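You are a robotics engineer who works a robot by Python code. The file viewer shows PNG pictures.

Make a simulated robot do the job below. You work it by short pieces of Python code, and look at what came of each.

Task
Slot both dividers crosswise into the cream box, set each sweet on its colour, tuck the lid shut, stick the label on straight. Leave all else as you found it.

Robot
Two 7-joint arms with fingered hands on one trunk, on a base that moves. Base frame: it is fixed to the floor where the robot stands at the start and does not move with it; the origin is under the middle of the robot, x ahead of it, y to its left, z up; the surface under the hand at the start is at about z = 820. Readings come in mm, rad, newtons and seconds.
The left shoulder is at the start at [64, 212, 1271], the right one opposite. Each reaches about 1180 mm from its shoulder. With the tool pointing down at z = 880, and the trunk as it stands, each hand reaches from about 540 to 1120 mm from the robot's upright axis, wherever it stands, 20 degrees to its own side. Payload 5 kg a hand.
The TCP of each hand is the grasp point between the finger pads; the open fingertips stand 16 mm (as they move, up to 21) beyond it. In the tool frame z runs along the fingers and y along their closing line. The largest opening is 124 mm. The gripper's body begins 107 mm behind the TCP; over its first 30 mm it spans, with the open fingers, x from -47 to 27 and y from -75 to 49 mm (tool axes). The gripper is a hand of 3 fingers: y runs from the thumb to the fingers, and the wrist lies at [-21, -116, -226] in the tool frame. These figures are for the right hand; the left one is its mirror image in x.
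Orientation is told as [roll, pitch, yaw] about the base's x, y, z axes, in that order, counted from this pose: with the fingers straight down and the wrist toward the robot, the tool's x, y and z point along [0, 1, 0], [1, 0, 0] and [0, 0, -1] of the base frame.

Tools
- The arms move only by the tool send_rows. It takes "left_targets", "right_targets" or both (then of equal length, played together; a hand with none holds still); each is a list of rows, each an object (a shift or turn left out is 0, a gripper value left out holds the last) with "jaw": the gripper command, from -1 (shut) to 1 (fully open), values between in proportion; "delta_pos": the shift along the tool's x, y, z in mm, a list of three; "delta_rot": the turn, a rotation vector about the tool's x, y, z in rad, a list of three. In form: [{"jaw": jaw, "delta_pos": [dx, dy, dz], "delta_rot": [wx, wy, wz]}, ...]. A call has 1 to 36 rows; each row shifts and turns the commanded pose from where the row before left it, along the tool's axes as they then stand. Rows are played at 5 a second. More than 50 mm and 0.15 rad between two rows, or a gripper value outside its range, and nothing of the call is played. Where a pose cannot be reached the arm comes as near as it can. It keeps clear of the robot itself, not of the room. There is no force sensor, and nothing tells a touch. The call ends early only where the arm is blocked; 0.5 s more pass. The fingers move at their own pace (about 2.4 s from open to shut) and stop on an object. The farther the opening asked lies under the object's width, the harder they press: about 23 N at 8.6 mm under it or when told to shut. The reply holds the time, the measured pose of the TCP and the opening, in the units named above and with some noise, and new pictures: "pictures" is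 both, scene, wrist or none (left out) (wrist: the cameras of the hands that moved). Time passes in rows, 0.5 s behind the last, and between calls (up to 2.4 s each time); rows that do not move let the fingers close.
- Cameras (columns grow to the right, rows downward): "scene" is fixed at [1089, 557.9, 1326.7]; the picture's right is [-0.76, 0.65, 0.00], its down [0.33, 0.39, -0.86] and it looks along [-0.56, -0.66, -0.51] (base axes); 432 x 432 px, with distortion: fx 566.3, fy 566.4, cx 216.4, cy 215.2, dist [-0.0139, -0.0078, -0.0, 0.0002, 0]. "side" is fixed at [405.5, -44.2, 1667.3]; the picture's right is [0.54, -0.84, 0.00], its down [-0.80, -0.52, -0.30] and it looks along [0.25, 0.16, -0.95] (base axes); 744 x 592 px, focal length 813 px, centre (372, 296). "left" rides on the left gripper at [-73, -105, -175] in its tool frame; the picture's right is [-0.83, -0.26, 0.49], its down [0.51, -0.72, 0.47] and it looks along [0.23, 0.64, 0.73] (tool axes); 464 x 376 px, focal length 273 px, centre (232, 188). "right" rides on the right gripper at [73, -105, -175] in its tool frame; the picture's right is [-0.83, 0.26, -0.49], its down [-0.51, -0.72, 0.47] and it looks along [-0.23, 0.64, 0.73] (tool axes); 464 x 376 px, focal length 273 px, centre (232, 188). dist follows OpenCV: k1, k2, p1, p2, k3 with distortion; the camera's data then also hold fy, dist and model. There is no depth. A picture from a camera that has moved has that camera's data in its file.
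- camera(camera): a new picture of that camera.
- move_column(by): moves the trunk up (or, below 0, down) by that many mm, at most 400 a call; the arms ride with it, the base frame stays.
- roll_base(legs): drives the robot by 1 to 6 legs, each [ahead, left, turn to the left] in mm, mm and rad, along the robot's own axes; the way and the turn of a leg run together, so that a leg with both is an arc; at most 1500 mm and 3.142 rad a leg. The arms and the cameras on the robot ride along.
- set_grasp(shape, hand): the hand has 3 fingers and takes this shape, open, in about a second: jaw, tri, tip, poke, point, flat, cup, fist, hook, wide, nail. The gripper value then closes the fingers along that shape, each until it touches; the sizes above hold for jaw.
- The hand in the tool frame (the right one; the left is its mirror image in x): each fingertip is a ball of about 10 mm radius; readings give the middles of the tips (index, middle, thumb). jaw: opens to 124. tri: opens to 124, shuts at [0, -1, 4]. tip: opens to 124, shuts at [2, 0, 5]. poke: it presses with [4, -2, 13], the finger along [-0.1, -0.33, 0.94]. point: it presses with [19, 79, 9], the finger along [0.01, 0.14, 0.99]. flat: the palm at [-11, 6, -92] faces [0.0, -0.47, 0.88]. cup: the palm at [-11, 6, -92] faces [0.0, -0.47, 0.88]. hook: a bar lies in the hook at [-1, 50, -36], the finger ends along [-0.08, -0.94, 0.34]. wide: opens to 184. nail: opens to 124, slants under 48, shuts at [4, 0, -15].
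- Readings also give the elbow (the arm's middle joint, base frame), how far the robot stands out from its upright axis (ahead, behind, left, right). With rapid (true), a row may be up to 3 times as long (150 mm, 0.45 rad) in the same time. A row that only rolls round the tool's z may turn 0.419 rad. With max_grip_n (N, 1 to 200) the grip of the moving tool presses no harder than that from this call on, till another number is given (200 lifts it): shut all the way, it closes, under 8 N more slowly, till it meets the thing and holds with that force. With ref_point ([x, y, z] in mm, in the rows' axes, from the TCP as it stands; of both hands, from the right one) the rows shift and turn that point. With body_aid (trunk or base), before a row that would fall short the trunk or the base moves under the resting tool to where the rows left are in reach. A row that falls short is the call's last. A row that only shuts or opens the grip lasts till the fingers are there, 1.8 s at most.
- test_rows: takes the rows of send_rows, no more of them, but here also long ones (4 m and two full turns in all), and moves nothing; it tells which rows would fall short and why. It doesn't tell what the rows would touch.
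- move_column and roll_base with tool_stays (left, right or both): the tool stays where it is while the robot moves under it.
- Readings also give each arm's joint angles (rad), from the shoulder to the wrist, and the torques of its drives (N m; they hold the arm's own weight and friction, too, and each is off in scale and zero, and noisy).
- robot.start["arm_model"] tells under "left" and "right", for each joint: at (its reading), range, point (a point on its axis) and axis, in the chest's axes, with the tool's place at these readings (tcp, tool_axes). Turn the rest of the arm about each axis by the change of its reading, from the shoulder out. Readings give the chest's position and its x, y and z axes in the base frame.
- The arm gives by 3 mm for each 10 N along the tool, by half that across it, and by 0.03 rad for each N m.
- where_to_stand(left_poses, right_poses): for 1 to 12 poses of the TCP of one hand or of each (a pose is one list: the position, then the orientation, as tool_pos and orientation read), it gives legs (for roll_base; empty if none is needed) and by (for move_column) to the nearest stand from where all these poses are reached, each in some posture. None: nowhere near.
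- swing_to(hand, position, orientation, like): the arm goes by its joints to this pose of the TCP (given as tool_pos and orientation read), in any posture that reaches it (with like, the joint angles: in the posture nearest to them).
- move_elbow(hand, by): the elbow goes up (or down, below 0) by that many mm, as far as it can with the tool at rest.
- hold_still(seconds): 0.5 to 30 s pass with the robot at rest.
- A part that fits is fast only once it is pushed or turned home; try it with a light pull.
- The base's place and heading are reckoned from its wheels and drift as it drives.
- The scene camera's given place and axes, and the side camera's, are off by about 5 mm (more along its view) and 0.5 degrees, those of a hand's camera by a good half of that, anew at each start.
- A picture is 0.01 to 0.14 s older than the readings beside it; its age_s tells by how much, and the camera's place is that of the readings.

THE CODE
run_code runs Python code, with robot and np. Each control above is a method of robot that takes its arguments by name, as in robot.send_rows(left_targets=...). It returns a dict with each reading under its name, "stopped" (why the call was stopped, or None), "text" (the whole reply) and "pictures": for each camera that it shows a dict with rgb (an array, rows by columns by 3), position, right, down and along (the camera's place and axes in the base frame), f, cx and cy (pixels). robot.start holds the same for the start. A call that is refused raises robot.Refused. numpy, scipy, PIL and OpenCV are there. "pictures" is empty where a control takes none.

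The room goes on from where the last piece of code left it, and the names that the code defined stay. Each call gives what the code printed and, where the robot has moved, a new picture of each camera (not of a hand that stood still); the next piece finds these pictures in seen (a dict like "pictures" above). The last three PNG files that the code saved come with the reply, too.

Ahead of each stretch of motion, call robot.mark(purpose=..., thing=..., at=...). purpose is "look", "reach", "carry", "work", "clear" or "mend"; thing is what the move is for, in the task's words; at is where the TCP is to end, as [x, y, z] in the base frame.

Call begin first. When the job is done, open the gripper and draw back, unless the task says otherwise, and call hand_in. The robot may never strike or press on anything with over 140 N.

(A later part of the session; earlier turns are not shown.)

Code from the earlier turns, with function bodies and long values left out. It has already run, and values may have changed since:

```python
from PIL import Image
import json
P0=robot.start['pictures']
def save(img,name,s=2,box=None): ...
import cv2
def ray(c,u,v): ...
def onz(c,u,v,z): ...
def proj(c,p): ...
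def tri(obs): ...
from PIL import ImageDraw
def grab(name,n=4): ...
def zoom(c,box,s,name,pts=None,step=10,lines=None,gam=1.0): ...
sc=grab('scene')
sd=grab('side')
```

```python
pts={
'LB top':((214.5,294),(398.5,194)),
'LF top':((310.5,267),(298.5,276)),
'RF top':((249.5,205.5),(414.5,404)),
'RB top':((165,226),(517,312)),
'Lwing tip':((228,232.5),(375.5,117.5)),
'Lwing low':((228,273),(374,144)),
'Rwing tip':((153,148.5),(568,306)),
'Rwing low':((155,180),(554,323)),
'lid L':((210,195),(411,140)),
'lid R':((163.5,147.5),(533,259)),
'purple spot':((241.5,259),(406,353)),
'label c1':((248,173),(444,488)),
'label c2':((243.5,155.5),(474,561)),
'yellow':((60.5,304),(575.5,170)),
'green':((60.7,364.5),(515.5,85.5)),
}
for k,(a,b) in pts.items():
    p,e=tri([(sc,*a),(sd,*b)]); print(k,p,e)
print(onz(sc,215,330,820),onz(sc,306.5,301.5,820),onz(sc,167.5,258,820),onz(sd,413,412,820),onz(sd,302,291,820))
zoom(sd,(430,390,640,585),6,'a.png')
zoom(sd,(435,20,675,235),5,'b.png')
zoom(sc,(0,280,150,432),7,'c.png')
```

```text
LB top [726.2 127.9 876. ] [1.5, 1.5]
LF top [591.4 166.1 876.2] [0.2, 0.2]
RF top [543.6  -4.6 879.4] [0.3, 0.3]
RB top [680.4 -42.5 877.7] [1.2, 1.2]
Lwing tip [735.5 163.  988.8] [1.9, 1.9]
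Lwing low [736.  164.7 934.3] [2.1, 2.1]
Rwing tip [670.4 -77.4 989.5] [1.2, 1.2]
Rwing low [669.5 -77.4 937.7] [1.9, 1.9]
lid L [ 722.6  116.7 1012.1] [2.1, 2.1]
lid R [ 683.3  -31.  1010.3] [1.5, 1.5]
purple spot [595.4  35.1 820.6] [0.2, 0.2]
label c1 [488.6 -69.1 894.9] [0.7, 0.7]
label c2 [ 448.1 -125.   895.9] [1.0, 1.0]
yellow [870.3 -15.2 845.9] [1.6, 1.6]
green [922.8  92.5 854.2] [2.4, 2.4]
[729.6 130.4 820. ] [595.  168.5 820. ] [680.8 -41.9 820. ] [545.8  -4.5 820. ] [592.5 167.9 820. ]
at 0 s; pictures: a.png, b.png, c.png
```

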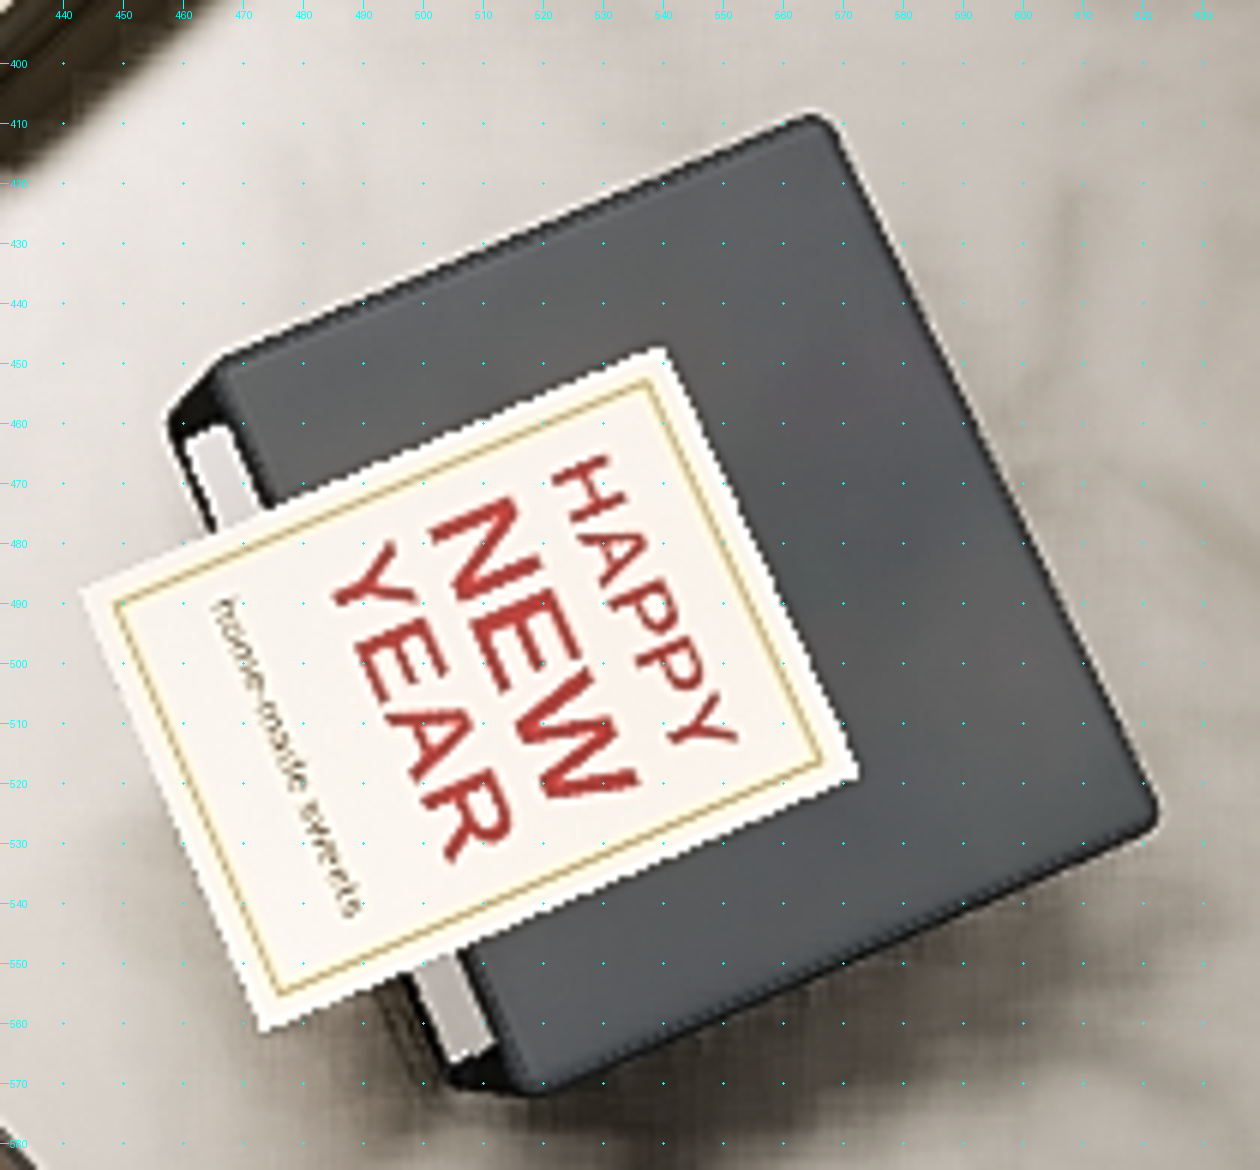

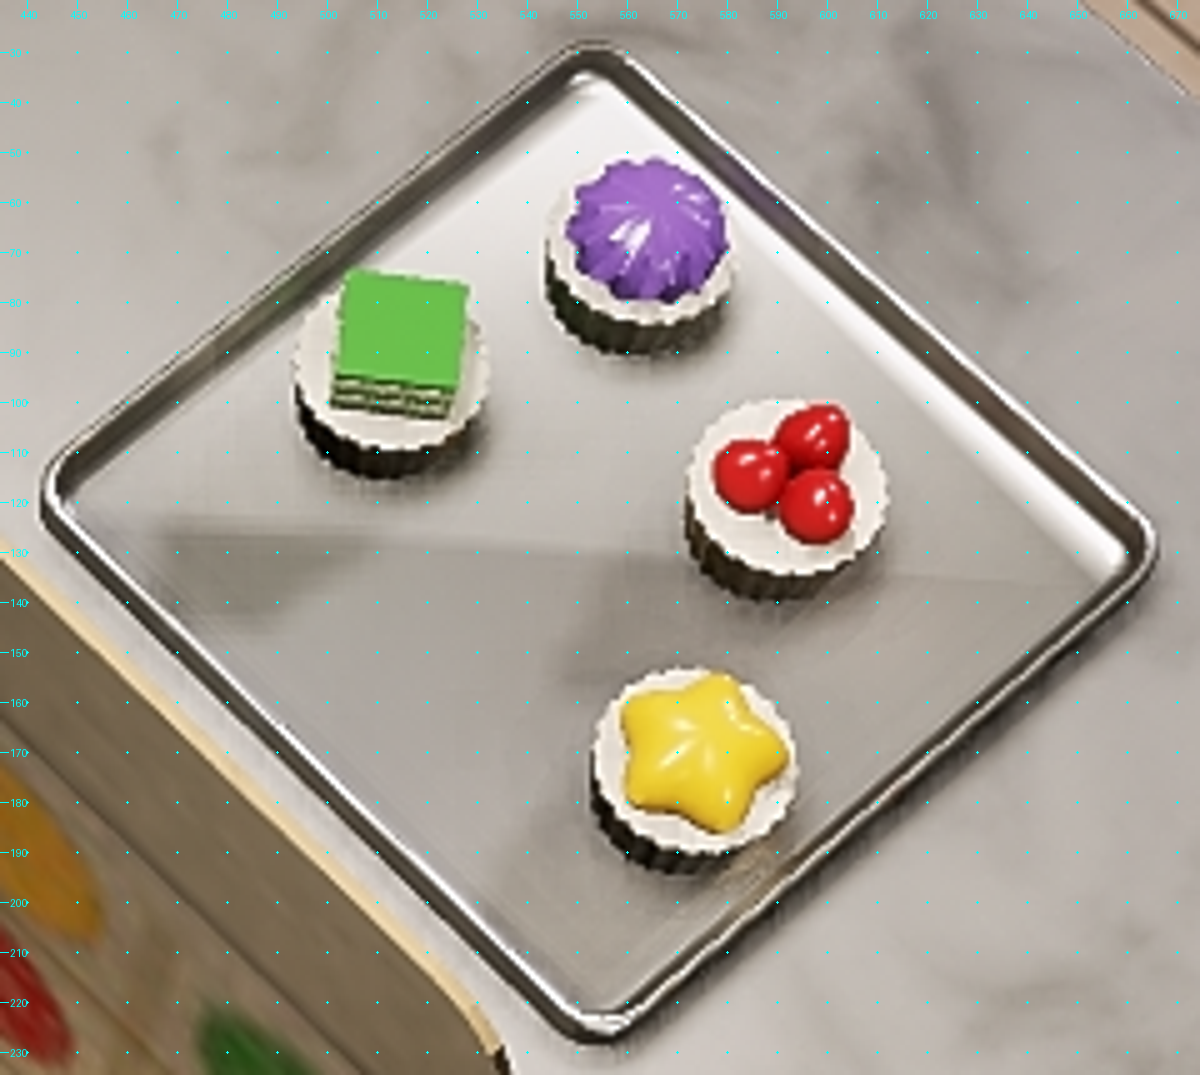

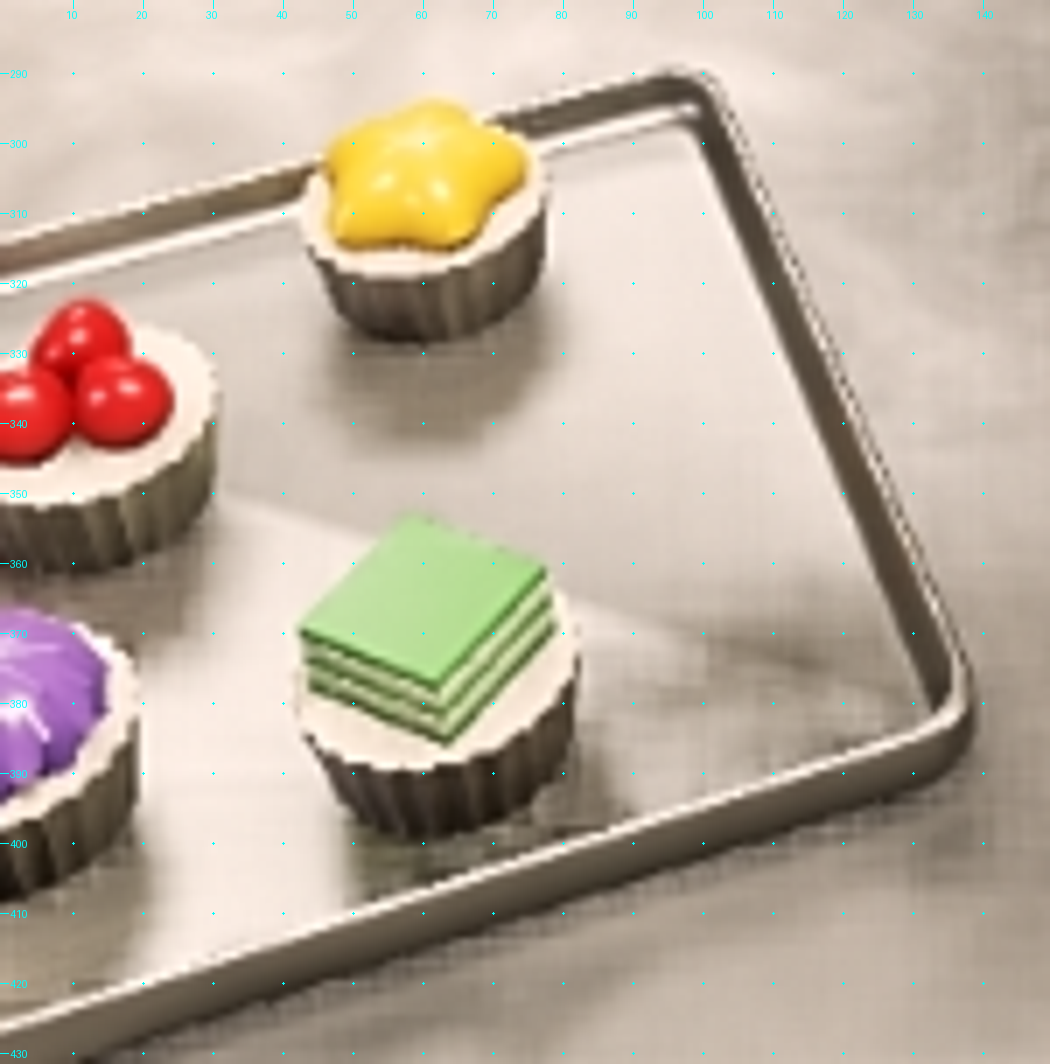

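```python
from scipy.spatial.transform import Rotation as Rot, Slerp
from scipy.optimize import least_squares
R0=np.array([[0,1,0],[1,0,0],[0,0,-1.]]).T
def RM(o): return Rot.from_euler('xyz',o).as_matrix()@R0
def ORI(R): return Rot.from_matrix(R@R0.T).as_euler('xyz')
D=np.deg2rad
def RD(r,p,y): return RM(D([r,p,y]))
AM=robot.start['arm_model']
last=dict(robot.start)
def chest(r=None):
    r=r or last
    return np.array(r['chest position']),np.array(r['chest axes']).T
def fk(h,q,ch=None):
    m=AM[h]; cp,cR=ch or chest()
    R=np.eye(3);t=np.zeros(3);P=[];A=[]
    for i in range(7):
        p=np.array(m['point'][i]);a=np.array(m['axis'][i]);a=a/np.linalg.norm(a)
        P.append(R@p+t);A.append(R@a)
        Ri=Rot.from_rotvec(a*(q[i]-m['at'][i])).as_matrix()
        t=t+R@(p-Ri@p);R=R@Ri
    tcp=R@np.array(m['tcp'])+t; Rt=R@np.array(m['tool_axes']).T
    return cp+cR@tcp,cR@Rt,[cp+cR@p for p in P],[cR@a for a in A]
for h in('left','right'):
    p,R,P,A=fk(h,last[h+'_joint angles']);print(h,p,ORI(R));print(np.array(P)); print([np.round(R.T@(x-p),1) for x in P[4:]])
for z in (720,760,800,820,860):
    print(z,'edge',onz(sc,93,38,z),onz(sc,170,108,z),'rack',onz(sc,71,113.5,z),onz(sc,68,98,z+22),onz(sc,102,94.5,z+22),'div',onz(sc,74,86,z+50),onz(sc,79,103,z+50),onz(sc,80.5,115,z+5))
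print(robot.where_to_stand(right_poses=[[447,-720,870,0,0,-0.27],[635,62,870,0,0,-0.27],[635,62,870,0,0,1.3]]))
```

```text
left [ 670.7  307.7 1005.1] [0. 0. 0.]
[[  63.9  128.  1270. ]
 [  63.9  211.8 1270. ]
 [ 117.8  280.2 1155.9]
 [ 276.4  438.4  904.5]
 [ 385.3  412.8  997.9]
 [ 555.2  328.6 1230.7]
 [ 588.2  328.7 1186.8]]
[array([ 105.7, -285.2,    7.7]), array([  21.3, -115.7, -225.5]), array([  21.3,  -82.7, -181.5])]
right [ 763.7 -190.5 1004.6] [-0.  0. -0.]
[[  63.9 -127.9 1270. ]
 [  63.9 -211.6 1270. ]
 [ 144.5 -252.4 1158.5]
 [ 362.1 -339.7  916.7]
 [ 473.5 -303.3 1003.6]
 [ 648.  -211.6 1230.1]
 [ 681.  -211.7 1186.2]]
[array([-113. , -290.1,    1.1]), array([ -21.3, -115.8, -225.5]), array([ -21.3,  -82.7, -181.6])]
720 edge [ -144.9 -1747.8   720. ] [ 122.9 -804.4  720. ] rack [ 377.8 -959.1  720. ] [  346.4 -1032.5   742. ] [ 249.  -992.8  742. ] div [  314.3 -1046.6   770. ] [ 378.3 -896.2  770. ] [ 368.2 -917.   725. ]
760 edge [  -63.5 -1595.8   760. ] [ 186.6 -714.6  760. ] rack [ 424.7 -859.1  760. ] [ 397.2 -923.7  782. ] [ 306.4 -886.7  782. ] div [ 370.  -931.3  810. ] [ 429.3 -791.7  810. ] [ 416.1 -819.   765. ]
800 edge [   17.8 -1443.8   800. ] [ 250.3 -624.8  800. ] rack [ 471.6 -759.1  800. ] [ 448.  -814.9  822. ] [ 363.9 -780.6  822. ] div [ 425.6 -816.   850. ] [ 480.4 -687.2  850. ] [ 464.  -720.9  805. ]
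820 edge [   58.5 -1367.8   820. ] [ 282.2 -579.9  820. ] rack [ 495.1 -709.1  820. ] [ 473.4 -760.5  842. ] [ 392.6 -727.6  842. ] div [ 453.5 -758.4  870. ] [ 505.9 -635.   870. ] [ 488.  -671.9  825. ]
860 edge [  139.8 -1215.8   860. ] [ 345.9 -490.1  860. ] rack [ 541.9 -609.1  860. ] [ 524.2 -651.7  882. ] [ 450.1 -621.5  882. ] div [ 509.1 -643.1  910. ] [ 557.  -530.5  910. ] [ 535.9 -573.8  865. ]
{'stopped': None, 'text': 'legs: []\nby: 0.0', 'legs': [], 'by': 0.0, 'pictures': {}}
at 0 s; pictures: scene, side
```

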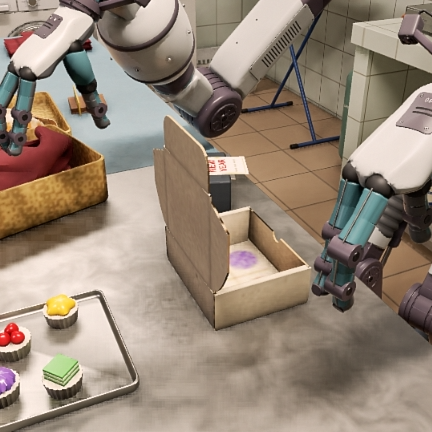

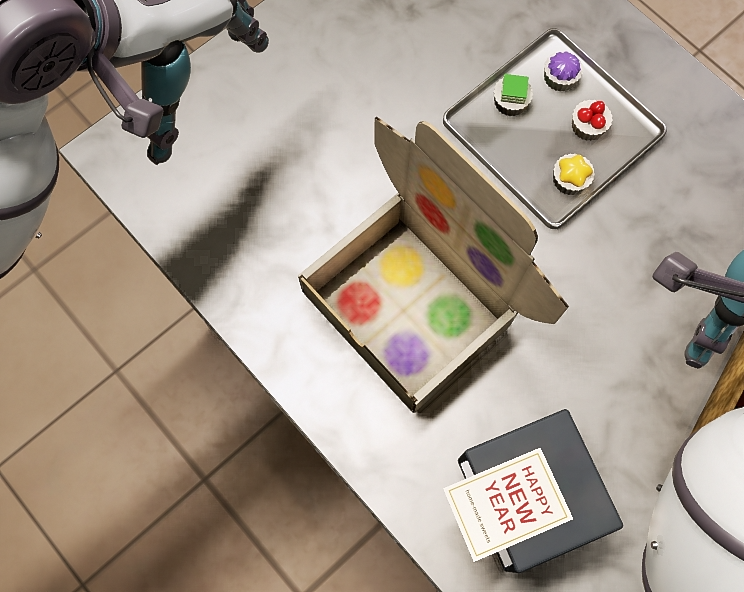

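```python
from scipy.interpolate import PchipInterpolator
cmd={h:(np.array(last[h+'_tool_pos']),RM(last[h+'_orientation'])) for h in('left','right')}
cjaw={'left':1.0,'right':1.0}
def J(gap): return float(np.clip(gap/62.-1,-1,1))
def meas(h): return np.array(last[h+'_tool_pos']),RM(last[h+'_orientation'])
def upd(r):
    for k,v in r.items():
        if k not in('pictures',): last[k]=v
    return r
def show(r,hands=('left','right')):
    print('t',r.get('t'),'stopped',r['stopped'])
    for h in hands:
        print(h,r[h+'_tool_pos'],np.round(np.rad2deg(r[h+'_orientation']),1),'gap',r[h+'_finger_gap'],'err',np.array(r[h+'_tool_pos'])-cmd[h][0],'elbow',r[h+'_elbow'],'q',r[h+'_joint angles'],'tips',r[h+'_fingertips'])
def path(h,wps,v=40,w=0.13,n=None,vend=None,start=None):
    """wps: (pos,R,jaw) ; smooth path sampled to rows, eased at both ends"""
    p0,Rs=start or cmd[h]; Ps=[np.array(p0,float)];Rr=[Rs];Js=[cjaw[h]]
    for wp in wps:
        Ps.append(Ps[-1] if wp[0] is None else np.array(wp[0],float)); Rr.append(Rr[-1] if wp[1] is None else wp[1]); Js.append(Js[-1] if len(wp)<3 or wp[2] is None else wp[2])
    vs=[(wp[3] if len(wp)>3 else v) for wp in wps]
    T=[0]
    for i in range(1,len(Ps)):
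        T.append(T[-1]+max(np.linalg.norm(Ps[i]-Ps[i-1])/vs[i-1],Rot.from_matrix(Rr[i-1].T@Rr[i]).magnitude()/w,abs(Js[i]-Js[i-1])/0.2,0.05))
    T=np.array(T)
    rv=np.array([Rot.from_matrix(R@Rr[len(Rr)//2].T).as_rotvec() for R in Rr])
    X=np.c_[np.array(Ps),rv,Js]
    f=PchipInterpolator(T,X,axis=0) if len(T)>2 else (lambda t:X[0]+np.outer(np.atleast_1d(t)/T[-1],X[1]-X[0]))
    N=n or int(np.ceil(T[-1]+min(2,T[-1]*0.5)))
    while True:
        ramp=np.minimum(1,np.minimum(np.arange(1,N+1),np.arange(N,0,-1))/2.5); s=np.cumsum(ramp)/ramp.sum()*T[-1]
        Y=f(np.clip(s,0,T[-1])); out=[(y[:3],Rot.from_rotvec(y[3:6]).as_matrix()@Rr[len(Rr)//2],float(y[6])) for y in Y]
        ok=True;pp,RR=Ps[0],Rr[0]
        for p,R,j in out:
            if np.linalg.norm(p-pp)>49 or Rot.from_matrix(RR.T@R).magnitude()>0.148: ok=False
            pp,RR=p,R
        if ok or n: return out
        N+=1
def torows(h,poses,start=None):
    p0,Rs=start or cmd[h];rows=[]
    for p,R,j in poses:
        row={'delta_pos':[float(x) for x in Rs.T@(p-p0)],'delta_rot':[float(x) for x in Rot.from_matrix(Rs.T@R).as_rotvec()]}
        if j is not None: row['jaw']=float(np.clip(j,-1,1))
        rows.append(row);p0,Rs=p,R
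    return rows
LOG=[]
def play(left=None,right=None,**kw):
    tr={k:list(v) for k,v in(('left',left),('right',right)) if v is not None}
    N=max(len(v) for v in tr.values())
    for v in tr.values(): v+= [v[-1]]*(N-len(v))
    for a in range(0,N,36):
        args={h+'_targets':torows(h,v[a:a+36]) for h,v in tr.items()}
        r=upd(robot.send_rows(**args,**kw))
        for h,v in tr.items():
            p,R,j=v[a:a+36][-1]; cmd[h]=(np.array(p),R)
            if j is not None: cjaw[h]=j
        LOG.append({k:v for k,v in r.items() if k!='pictures'})
        if r['stopped']:
            print(r['text'])
            for h in tr: cmd[h]=meas(h)
            break
    show(r,tuple(tr)); return r
def test(left=None,right=None):
    args={h+'_targets':torows(h,v) for h,v in(('left',left),('right',right)) if v is not None}
    r=robot.test_rows(**args); print(r['text']); return r
tr=path('right',[([620,-480,1035],RD(0,0,-13),1),([425,-725,1010],RD(0,0,-23),1)])
print(len(tr)); r=test(right=tr); print(r.keys())
```

```text
18
every row is in reach
right fingertips at the last pose, as now bent (base frame): [[492.0, -744.0, 1006.0], [483.0, -767.0, 1005.0], [357.0, -696.0, 1008.0]]
dict_keys(['stopped', 'text', 'every row is in reach', 'right fingertips at the last pose, as now bent (base frame)', 'pictures'])
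at 0 s; pictures: scene, side
```

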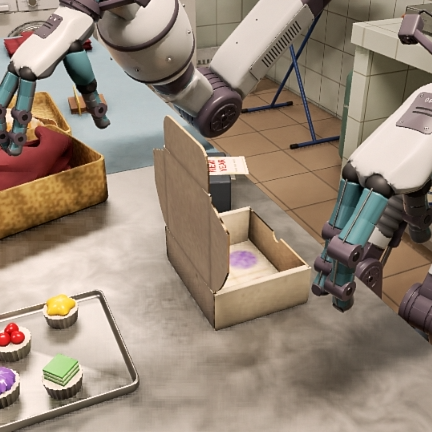

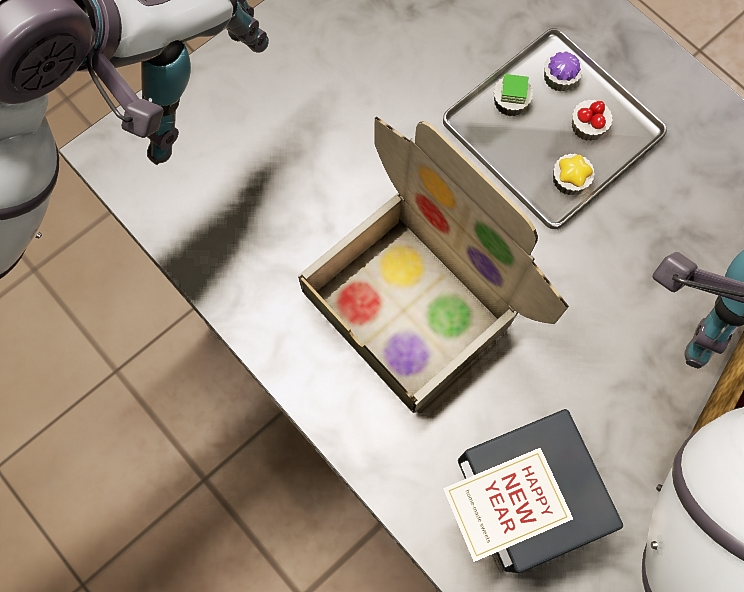

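```python
sc0,sd0=sc,sd; l0=grab('left'); r0=grab('right'); st0=dict(last)
robot.mark(purpose='reach',thing='first divider',at=[425,-725,1010])
r=play(right=tr)
print(r['text'])
r1=grab('right'); sc1=grab('scene')
zoom(r1,(60,170,320,376),5,'a.png')
zoom(sc1,(40,50,150,140),10,'b.png')
```

```text
t 4.0 stopped None
right [423.2, -723.0, 1010.9] [ -0.1   0.  -23. ] gap 123.9 err [-1.8  2.   0.9] elbow [19.1, -551.5, 937.3] q [0.23, 0.726, 0.986, 2.035, 0.836, -1.726, 0.012] tips [[8.8, 71.0, 3.9], [-16.1, 71.7, 5.4], [-0.4, -72.3, 1.5]]
t: 4.0
left_tool_pos: [669.5, 306.5, 1005.5]
left_orientation: [0.0, -0.001, 0.0]
left_finger_gap: 123.7
left_shape: jaw
left_fingertips: [[-8.7, 70.9, 4.4], [16.2, 71.3, 5.3], [0.4, -72.1, 2.3]]
left_joint angles: [0.866, 0.496, -0.033, 2.138, 0.497, -1.854, 0.297]
left_joint torques: [25.89, 17.6, 4.85, 11.77, -0.06, 1.36, 0.0]
left_elbow: [274.6, 439.2, 904.8]
right_tool_pos: [423.2, -723.0, 1010.9]
right_orientation: [-0.001, 0.0, -0.402]
right_finger_gap: 123.9
right_shape: jaw
right_fingertips: [[8.8, 71.0, 3.9], [-16.1, 71.7, 5.4], [-0.4, -72.3, 1.5]]
right_joint angles: [0.23, 0.726, 0.986, 2.035, 0.836, -1.726, 0.012]
right_joint torques: [8.37, 31.14, 6.85, 6.86, 0.73, 1.48, 0.37]
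right_elbow: [19.1, -551.5, 937.3]
right joints allow a turn about the tool's z of: [1.745, -2.618]
trunk travel left (down, up): [-463.0, 101.0]
robot x, y, heading: [-5.9, -0.2, 0.003]
stands out: [766.0, 260.0, 523.0, 787.0]
chest position: [45.7, -1.2, 1279.1]
chest axes: [[0.9114, 0.0001, -0.4116], [0.0, 1.0, 0.0002], [0.4116, -0.0002, 0.9114]]
at 4 s; pictures: scene, right, side, a.png, b.png
```

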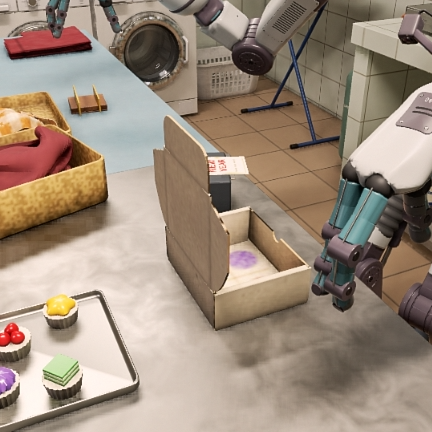

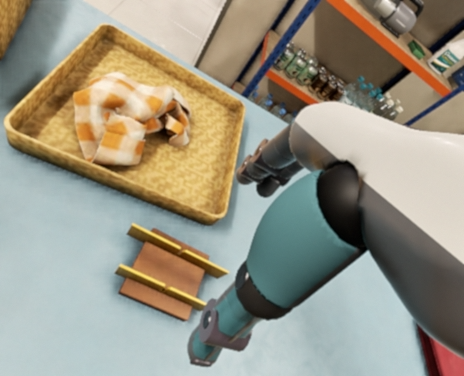

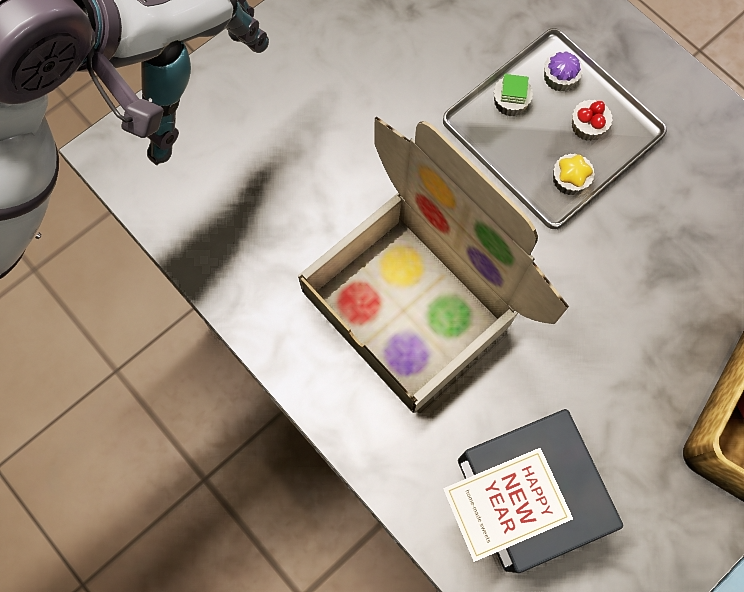

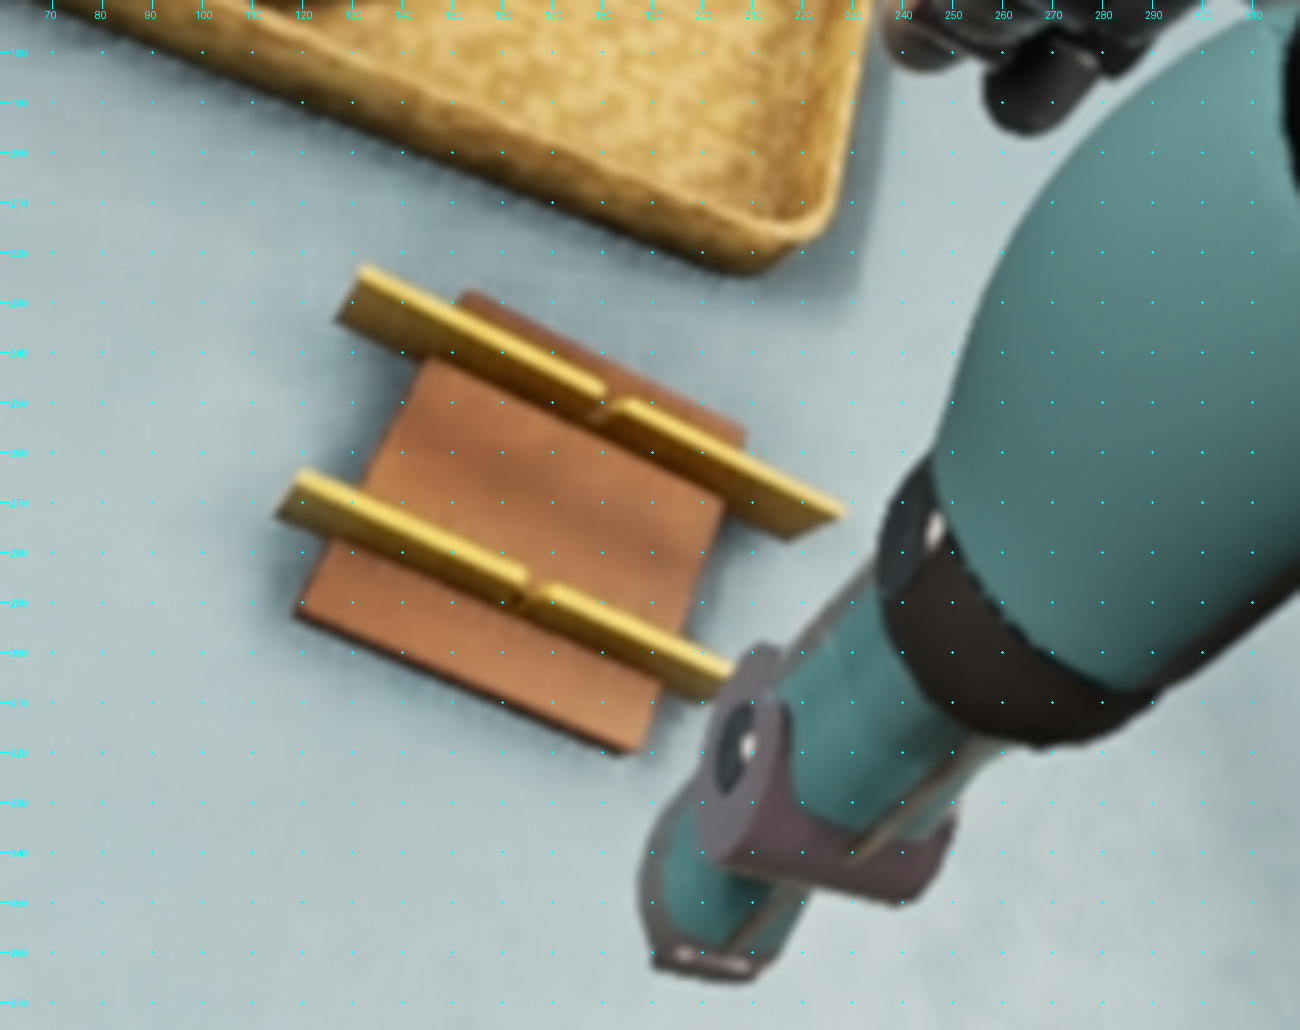

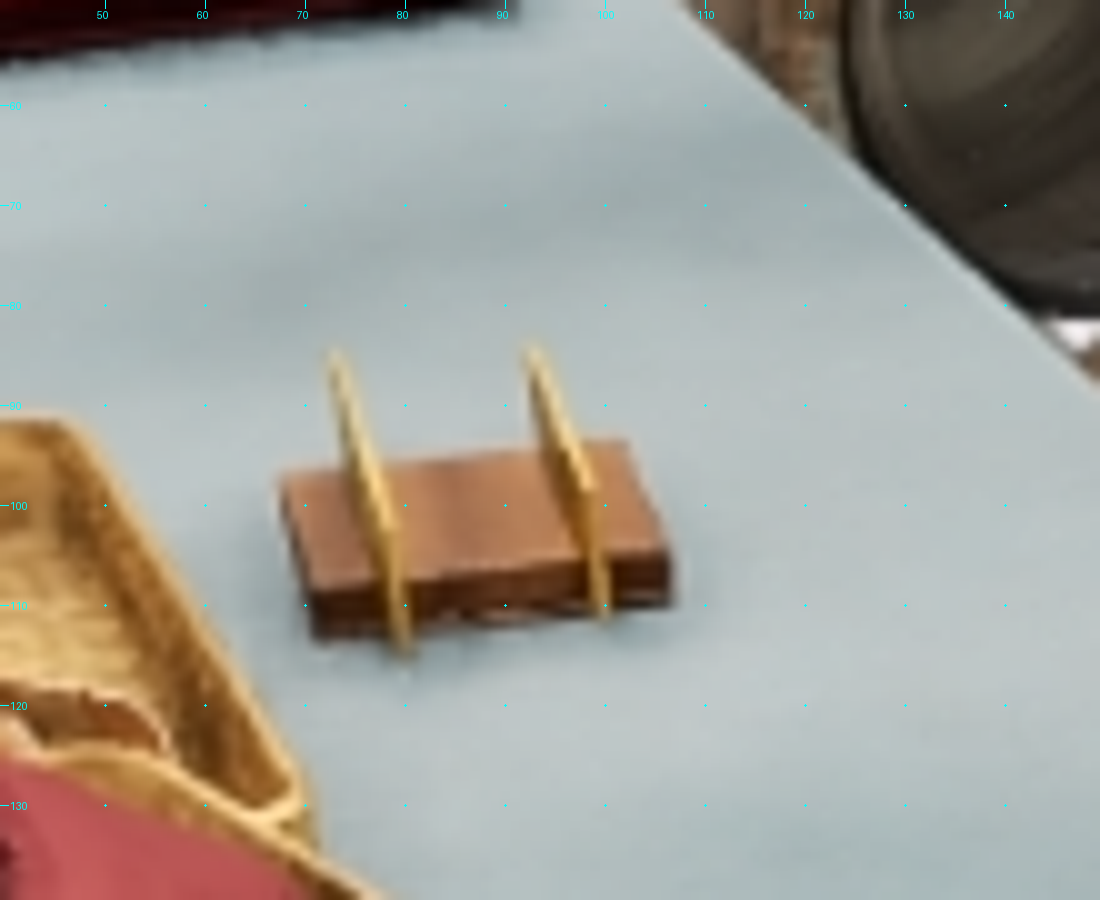

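```python
r1=grab('right',8)
zoom(r1,(105,212,240,325),10,'a.png',gam=0.7)
zoom(r1,(150,235,200,300),18,'b.png',gam=0.7,step=5)
pp={'far top L':((132,223.3),(78.5,102)),'far top R':((228.5,272),(73,85)),'far bot L':((126.5,233.5),(80,115)),
'near top L':((120,264.3),(98.5,98)),'near bot L':((114.7,272.5),(99.7,111.5)),'blk near L':((118.3,291.3),(106.3,104.3)),'blk near R':((186.5,319.5),(102,93.7)),'blk far R':((208.5,255.5),(67.5,97.5)),'blk far L':((153,227.5),(70.7,108.3))}
for k,(a,b) in pp.items(): print(k,*tri([(r1,*a),(sc1,*b)]))
```

```text
far top L [ 492.3 -671.1  860.8] [3.1, 3.1]
far top R [ 439.  -800.5  860.9] [3.6, 3.6]
far bot L [ 492.1 -671.7  827. ] [2.7, 2.7]
near top L [ 441.8 -663.   861.4] [3.2, 3.2]
near bot L [ 441.8 -663.6  825.9] [2.8, 2.8]
blk near L [ 418.2 -668.6  837.8] [2.5, 2.5]
blk near R [ 384.9 -749.8  837.8] [4.2, 4.2]
blk far R [ 467.2 -783.4  837.5] [3.5, 3.5]
blk far L [ 499.9 -702.7  837.9] [3.0, 3.0]
at 4 s; pictures: a.png, b.png
```

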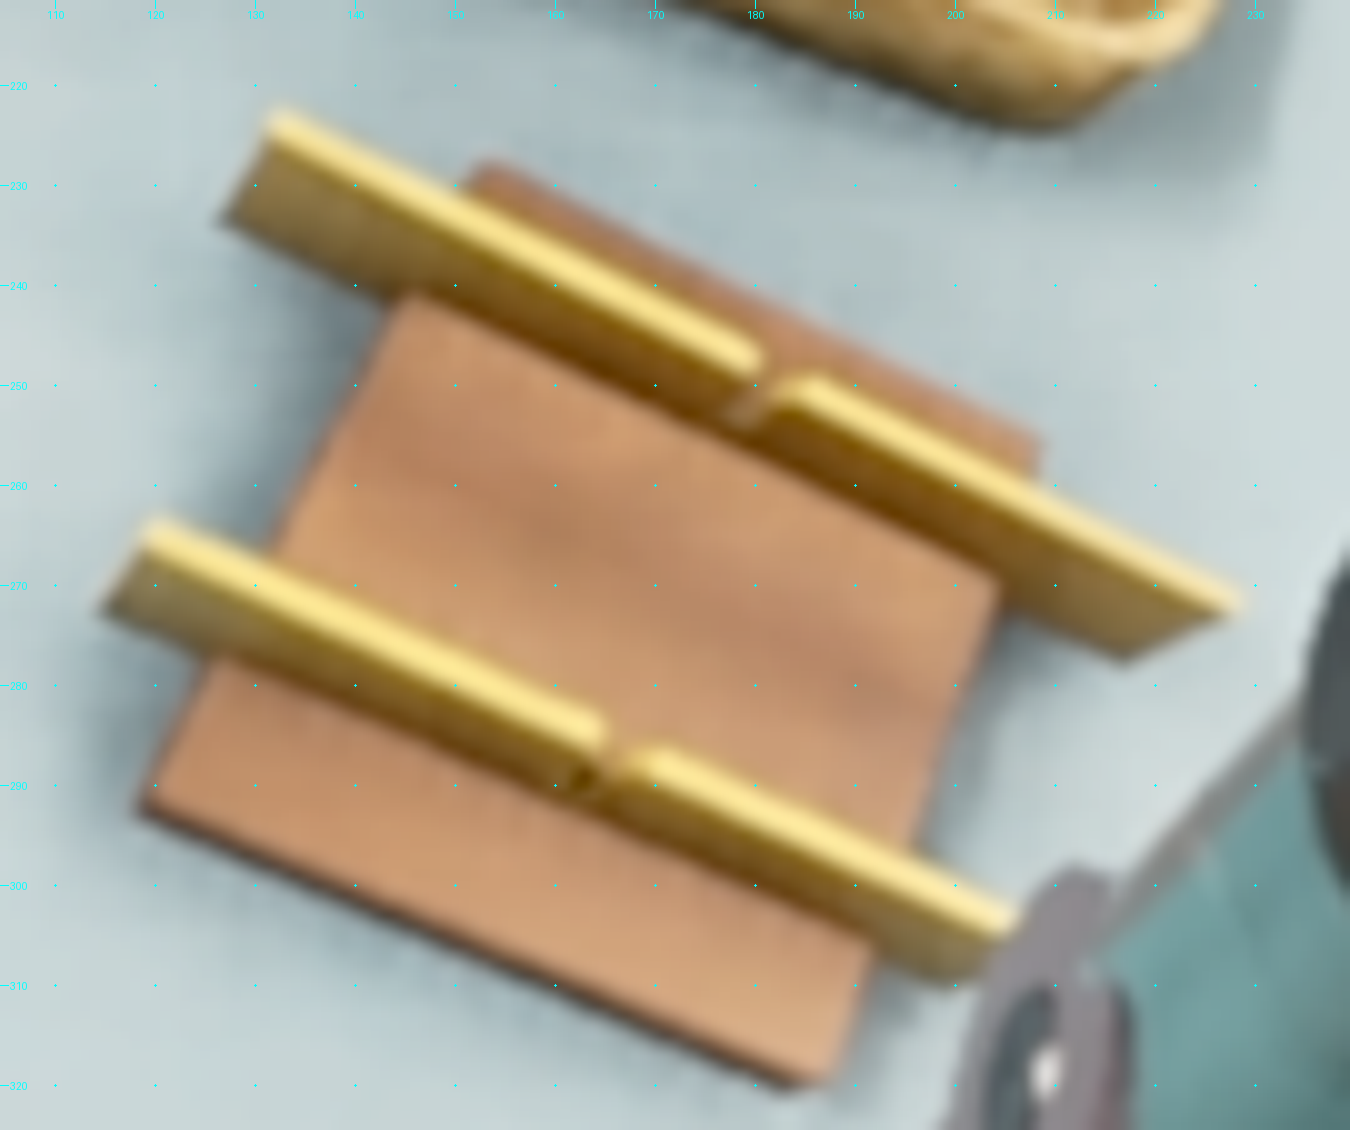

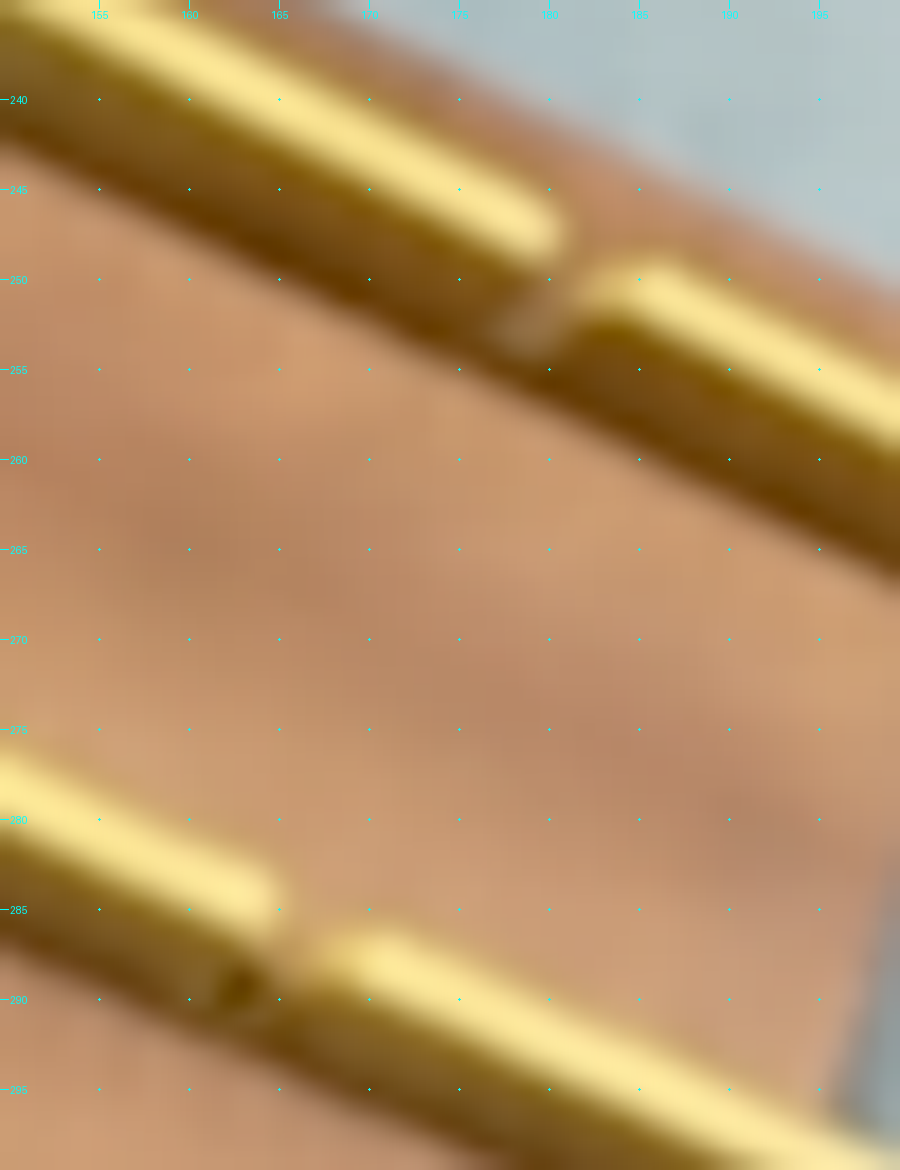

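```python
zoom(sc0,(300,0,432,330),4.5,'a.png')
zoom(sc0,(0,0,250,170),6,'b.png')
zoom(sd0,(0,0,290,290),4.5,'c.png')
```

```text
at 4 s; pictures: a.png, b.png, c.png
```

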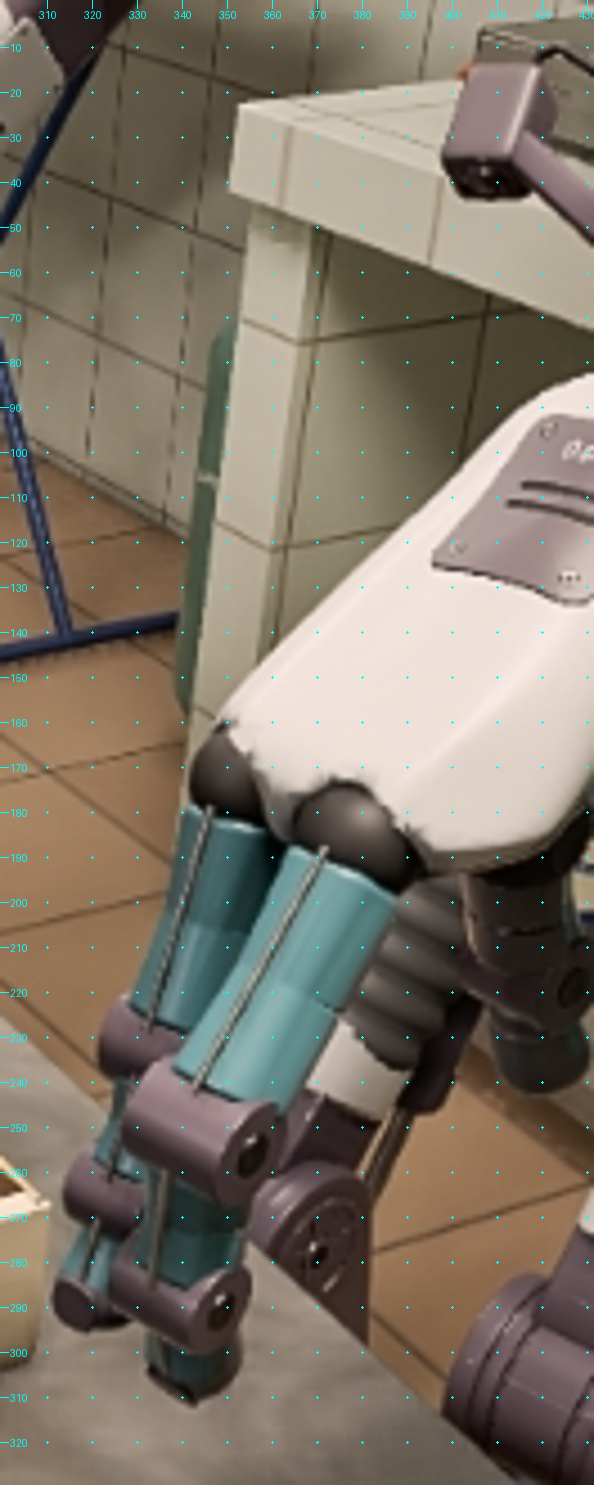

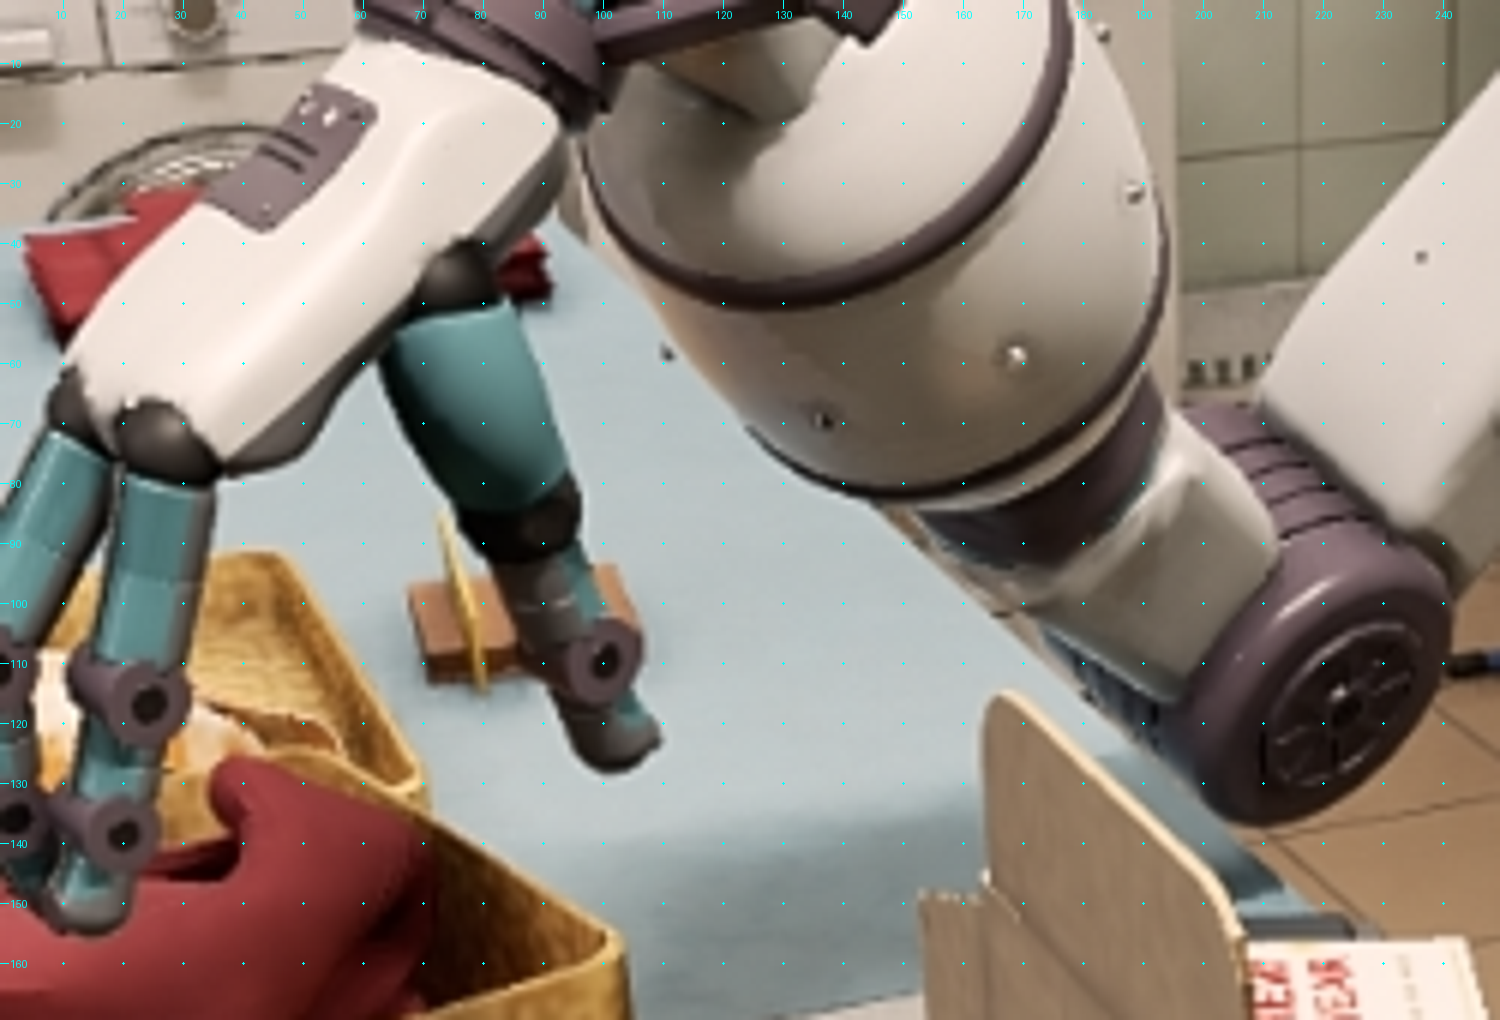

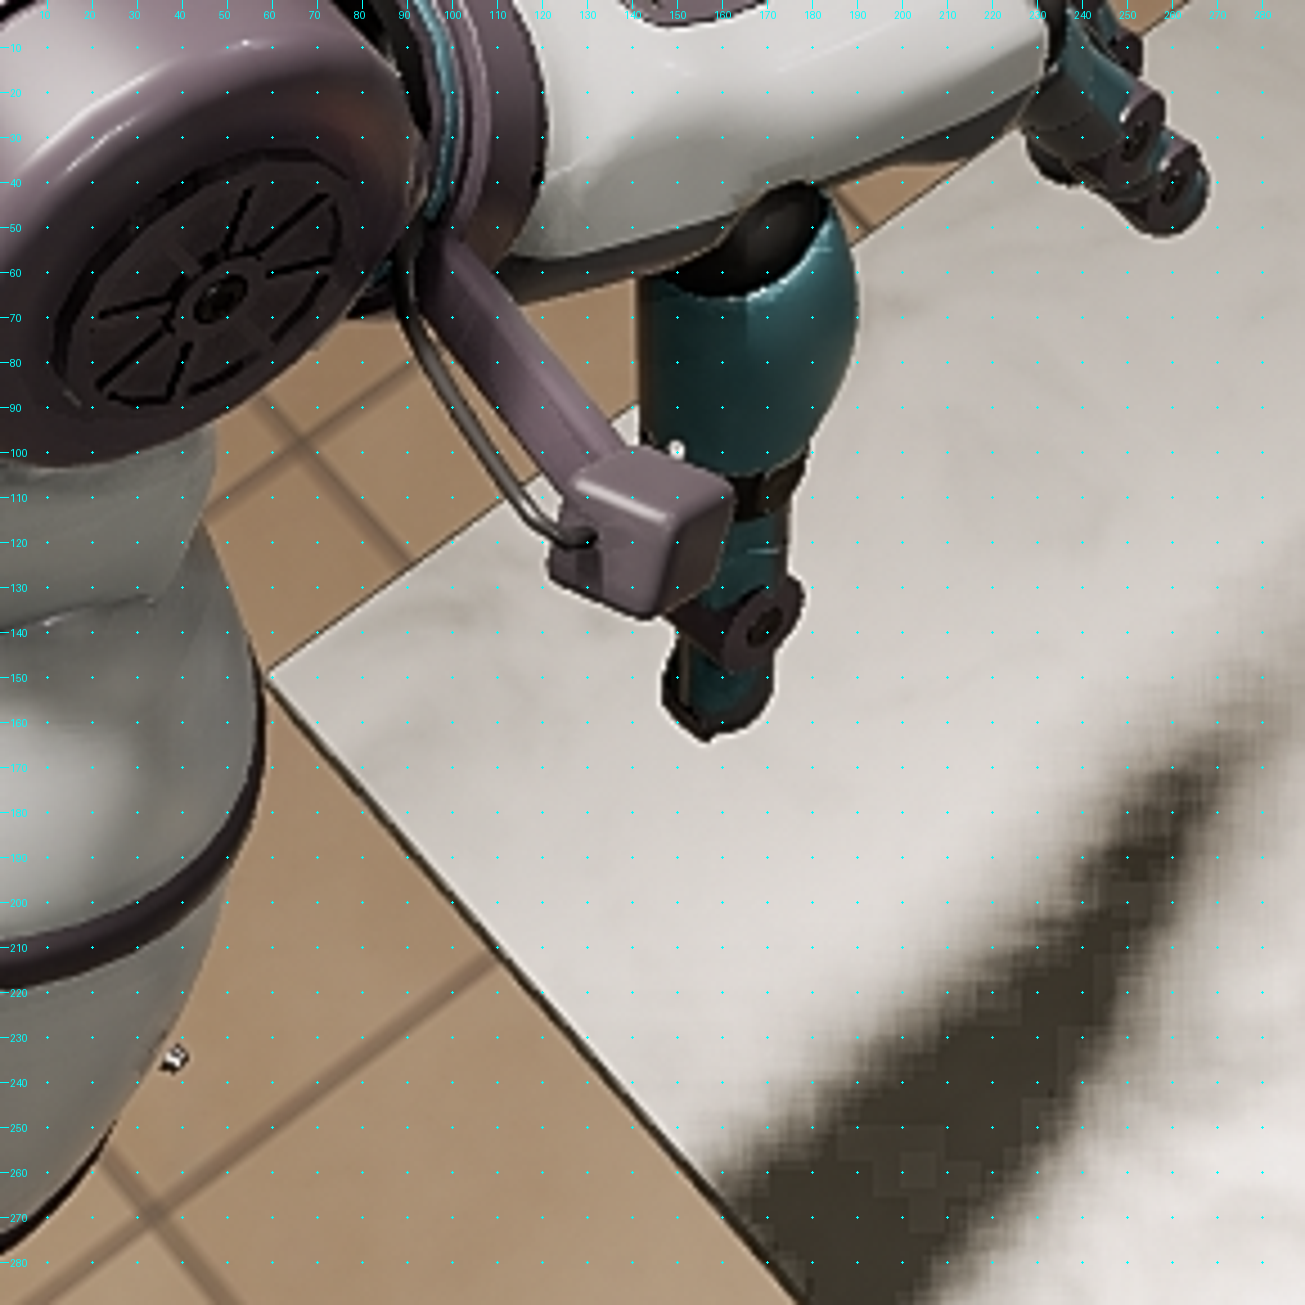

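```python
def onplane(c,u,v,p0,n):
    o,d=ray(c,u,v); return o+d*((np.array(p0)-o)@n)/(d@n)
def tp(c,u,v,pose,x):
    p,R=pose; return R.T@(onplane(c,u,v,p+R[:,0]*x,R[:,0])-p)
pr=(np.array(st0['right_tool_pos']),RM(st0['right_orientation'])); pl=(np.array(st0['left_tool_pos']),RM(st0['left_orientation']))
print('right')
for k,u,v,x in[('idx MCP',27.5,73,4),('mid MCP',15,69,-21),('idx PIP cap',24,117,19),('idx DIP cap',20,138.5,19),('idx tip',15,148,8.8),('thumb base',75,47,0),('thumb MCP',86,85,0),('thumb IP cap',100,109,12),('thumb tip',101,120,0)]:
    print(k,tp(sc0,u,v,pr,x))
print('left')
for k,u,v,x in[('mid MCP',378,188,21),('idx MCP',354,174,-4),('mid PIP cap',355,256,27),('mid DIP cap',349,290,26),('mid tip',343,299,16.2),('thumb tip',419,232,0)]:
    print(k,tp(sc0,u,v,pl,x))
# thumb IP cap by triangulation
for k,a,b in[('thumbIP',(169,138.5),(255,322)),('idxPIP',(251.5,29),(203,165)),('idxDIP',(261.5,41.5),(215,171))]:
    p,e=tri([(sd0,*a),(l0,*b)]); print(k,pl[1].T@(p-pl[0]),e)
print('wrist cap',tp(sd0,48,66,pl,-25))
for k,p in [('Rthumb',pr[0]+pr[1]@np.array([-0.4,-72.3,1.5])),('Ridx',pr[0]+pr[1]@np.array([8.8,71,3.9])),('Lthumb',pl[0]+pl[1]@np.array([0.4,-72.1,2.3])),('Lmid',pl[0]+pl[1]@np.array([16.2,71.3,5.3]))]:
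    print(k,proj(sc0,p),proj(sd0,p),proj(r0,p),proj(l0,p))
```

```text
right
idx MCP [  4.   31.5 -95.1]
mid MCP [-21.   38.2 -96.4]
idx PIP cap [ 19.   52.7 -41.7]
idx DIP cap [ 19.   63.6 -13. ]
idx tip [ 8.8 69.5  3. ]
thumb base [  -0.   -45.3 -116.7]
thumb MCP [ -0.  -55.5 -59.4]
thumb IP cap [ 12.  -67.9 -22.7]
thumb tip [ -0. -74.  -0.]
left
mid MCP [  21.    49.1 -100.6]
idx MCP [  -4.    49.5 -104.1]
mid PIP cap [ 27.   76.7 -47.6]
mid DIP cap [ 26.   76.3 -10.7]
mid tip [16.2 68.8  9.5]
thumb tip [  0.  -78.6   5.2]
thumbIP [  7.2 -55.8  18. ] [2.3, 2.3]
idxPIP [-13.2  55.6 -33.7] [1.8, 1.8]
idxDIP [-16.4  60.4 -14.6] [3.9, 3.9]
wrist cap [ -25.  -131.2 -222. ]
Rthumb [100.  121.1] [704.3 350.3] [201.1 341.1] [1222.1 -356.6]
Ridx [ 14.1 148.8] [764.8 213.1] [242.5 174. ] [ 708.3 -234.8]
Lthumb [416.3 232. ] [162.1 145.7] [17295.8  3570.1] [262.1 346.7]
Lmid [341.8 296.5] [240.5  26.4] [-1198.  -474.] [200.1 191.3]
at 4 s; pictures: none, as the robot has not moved
```

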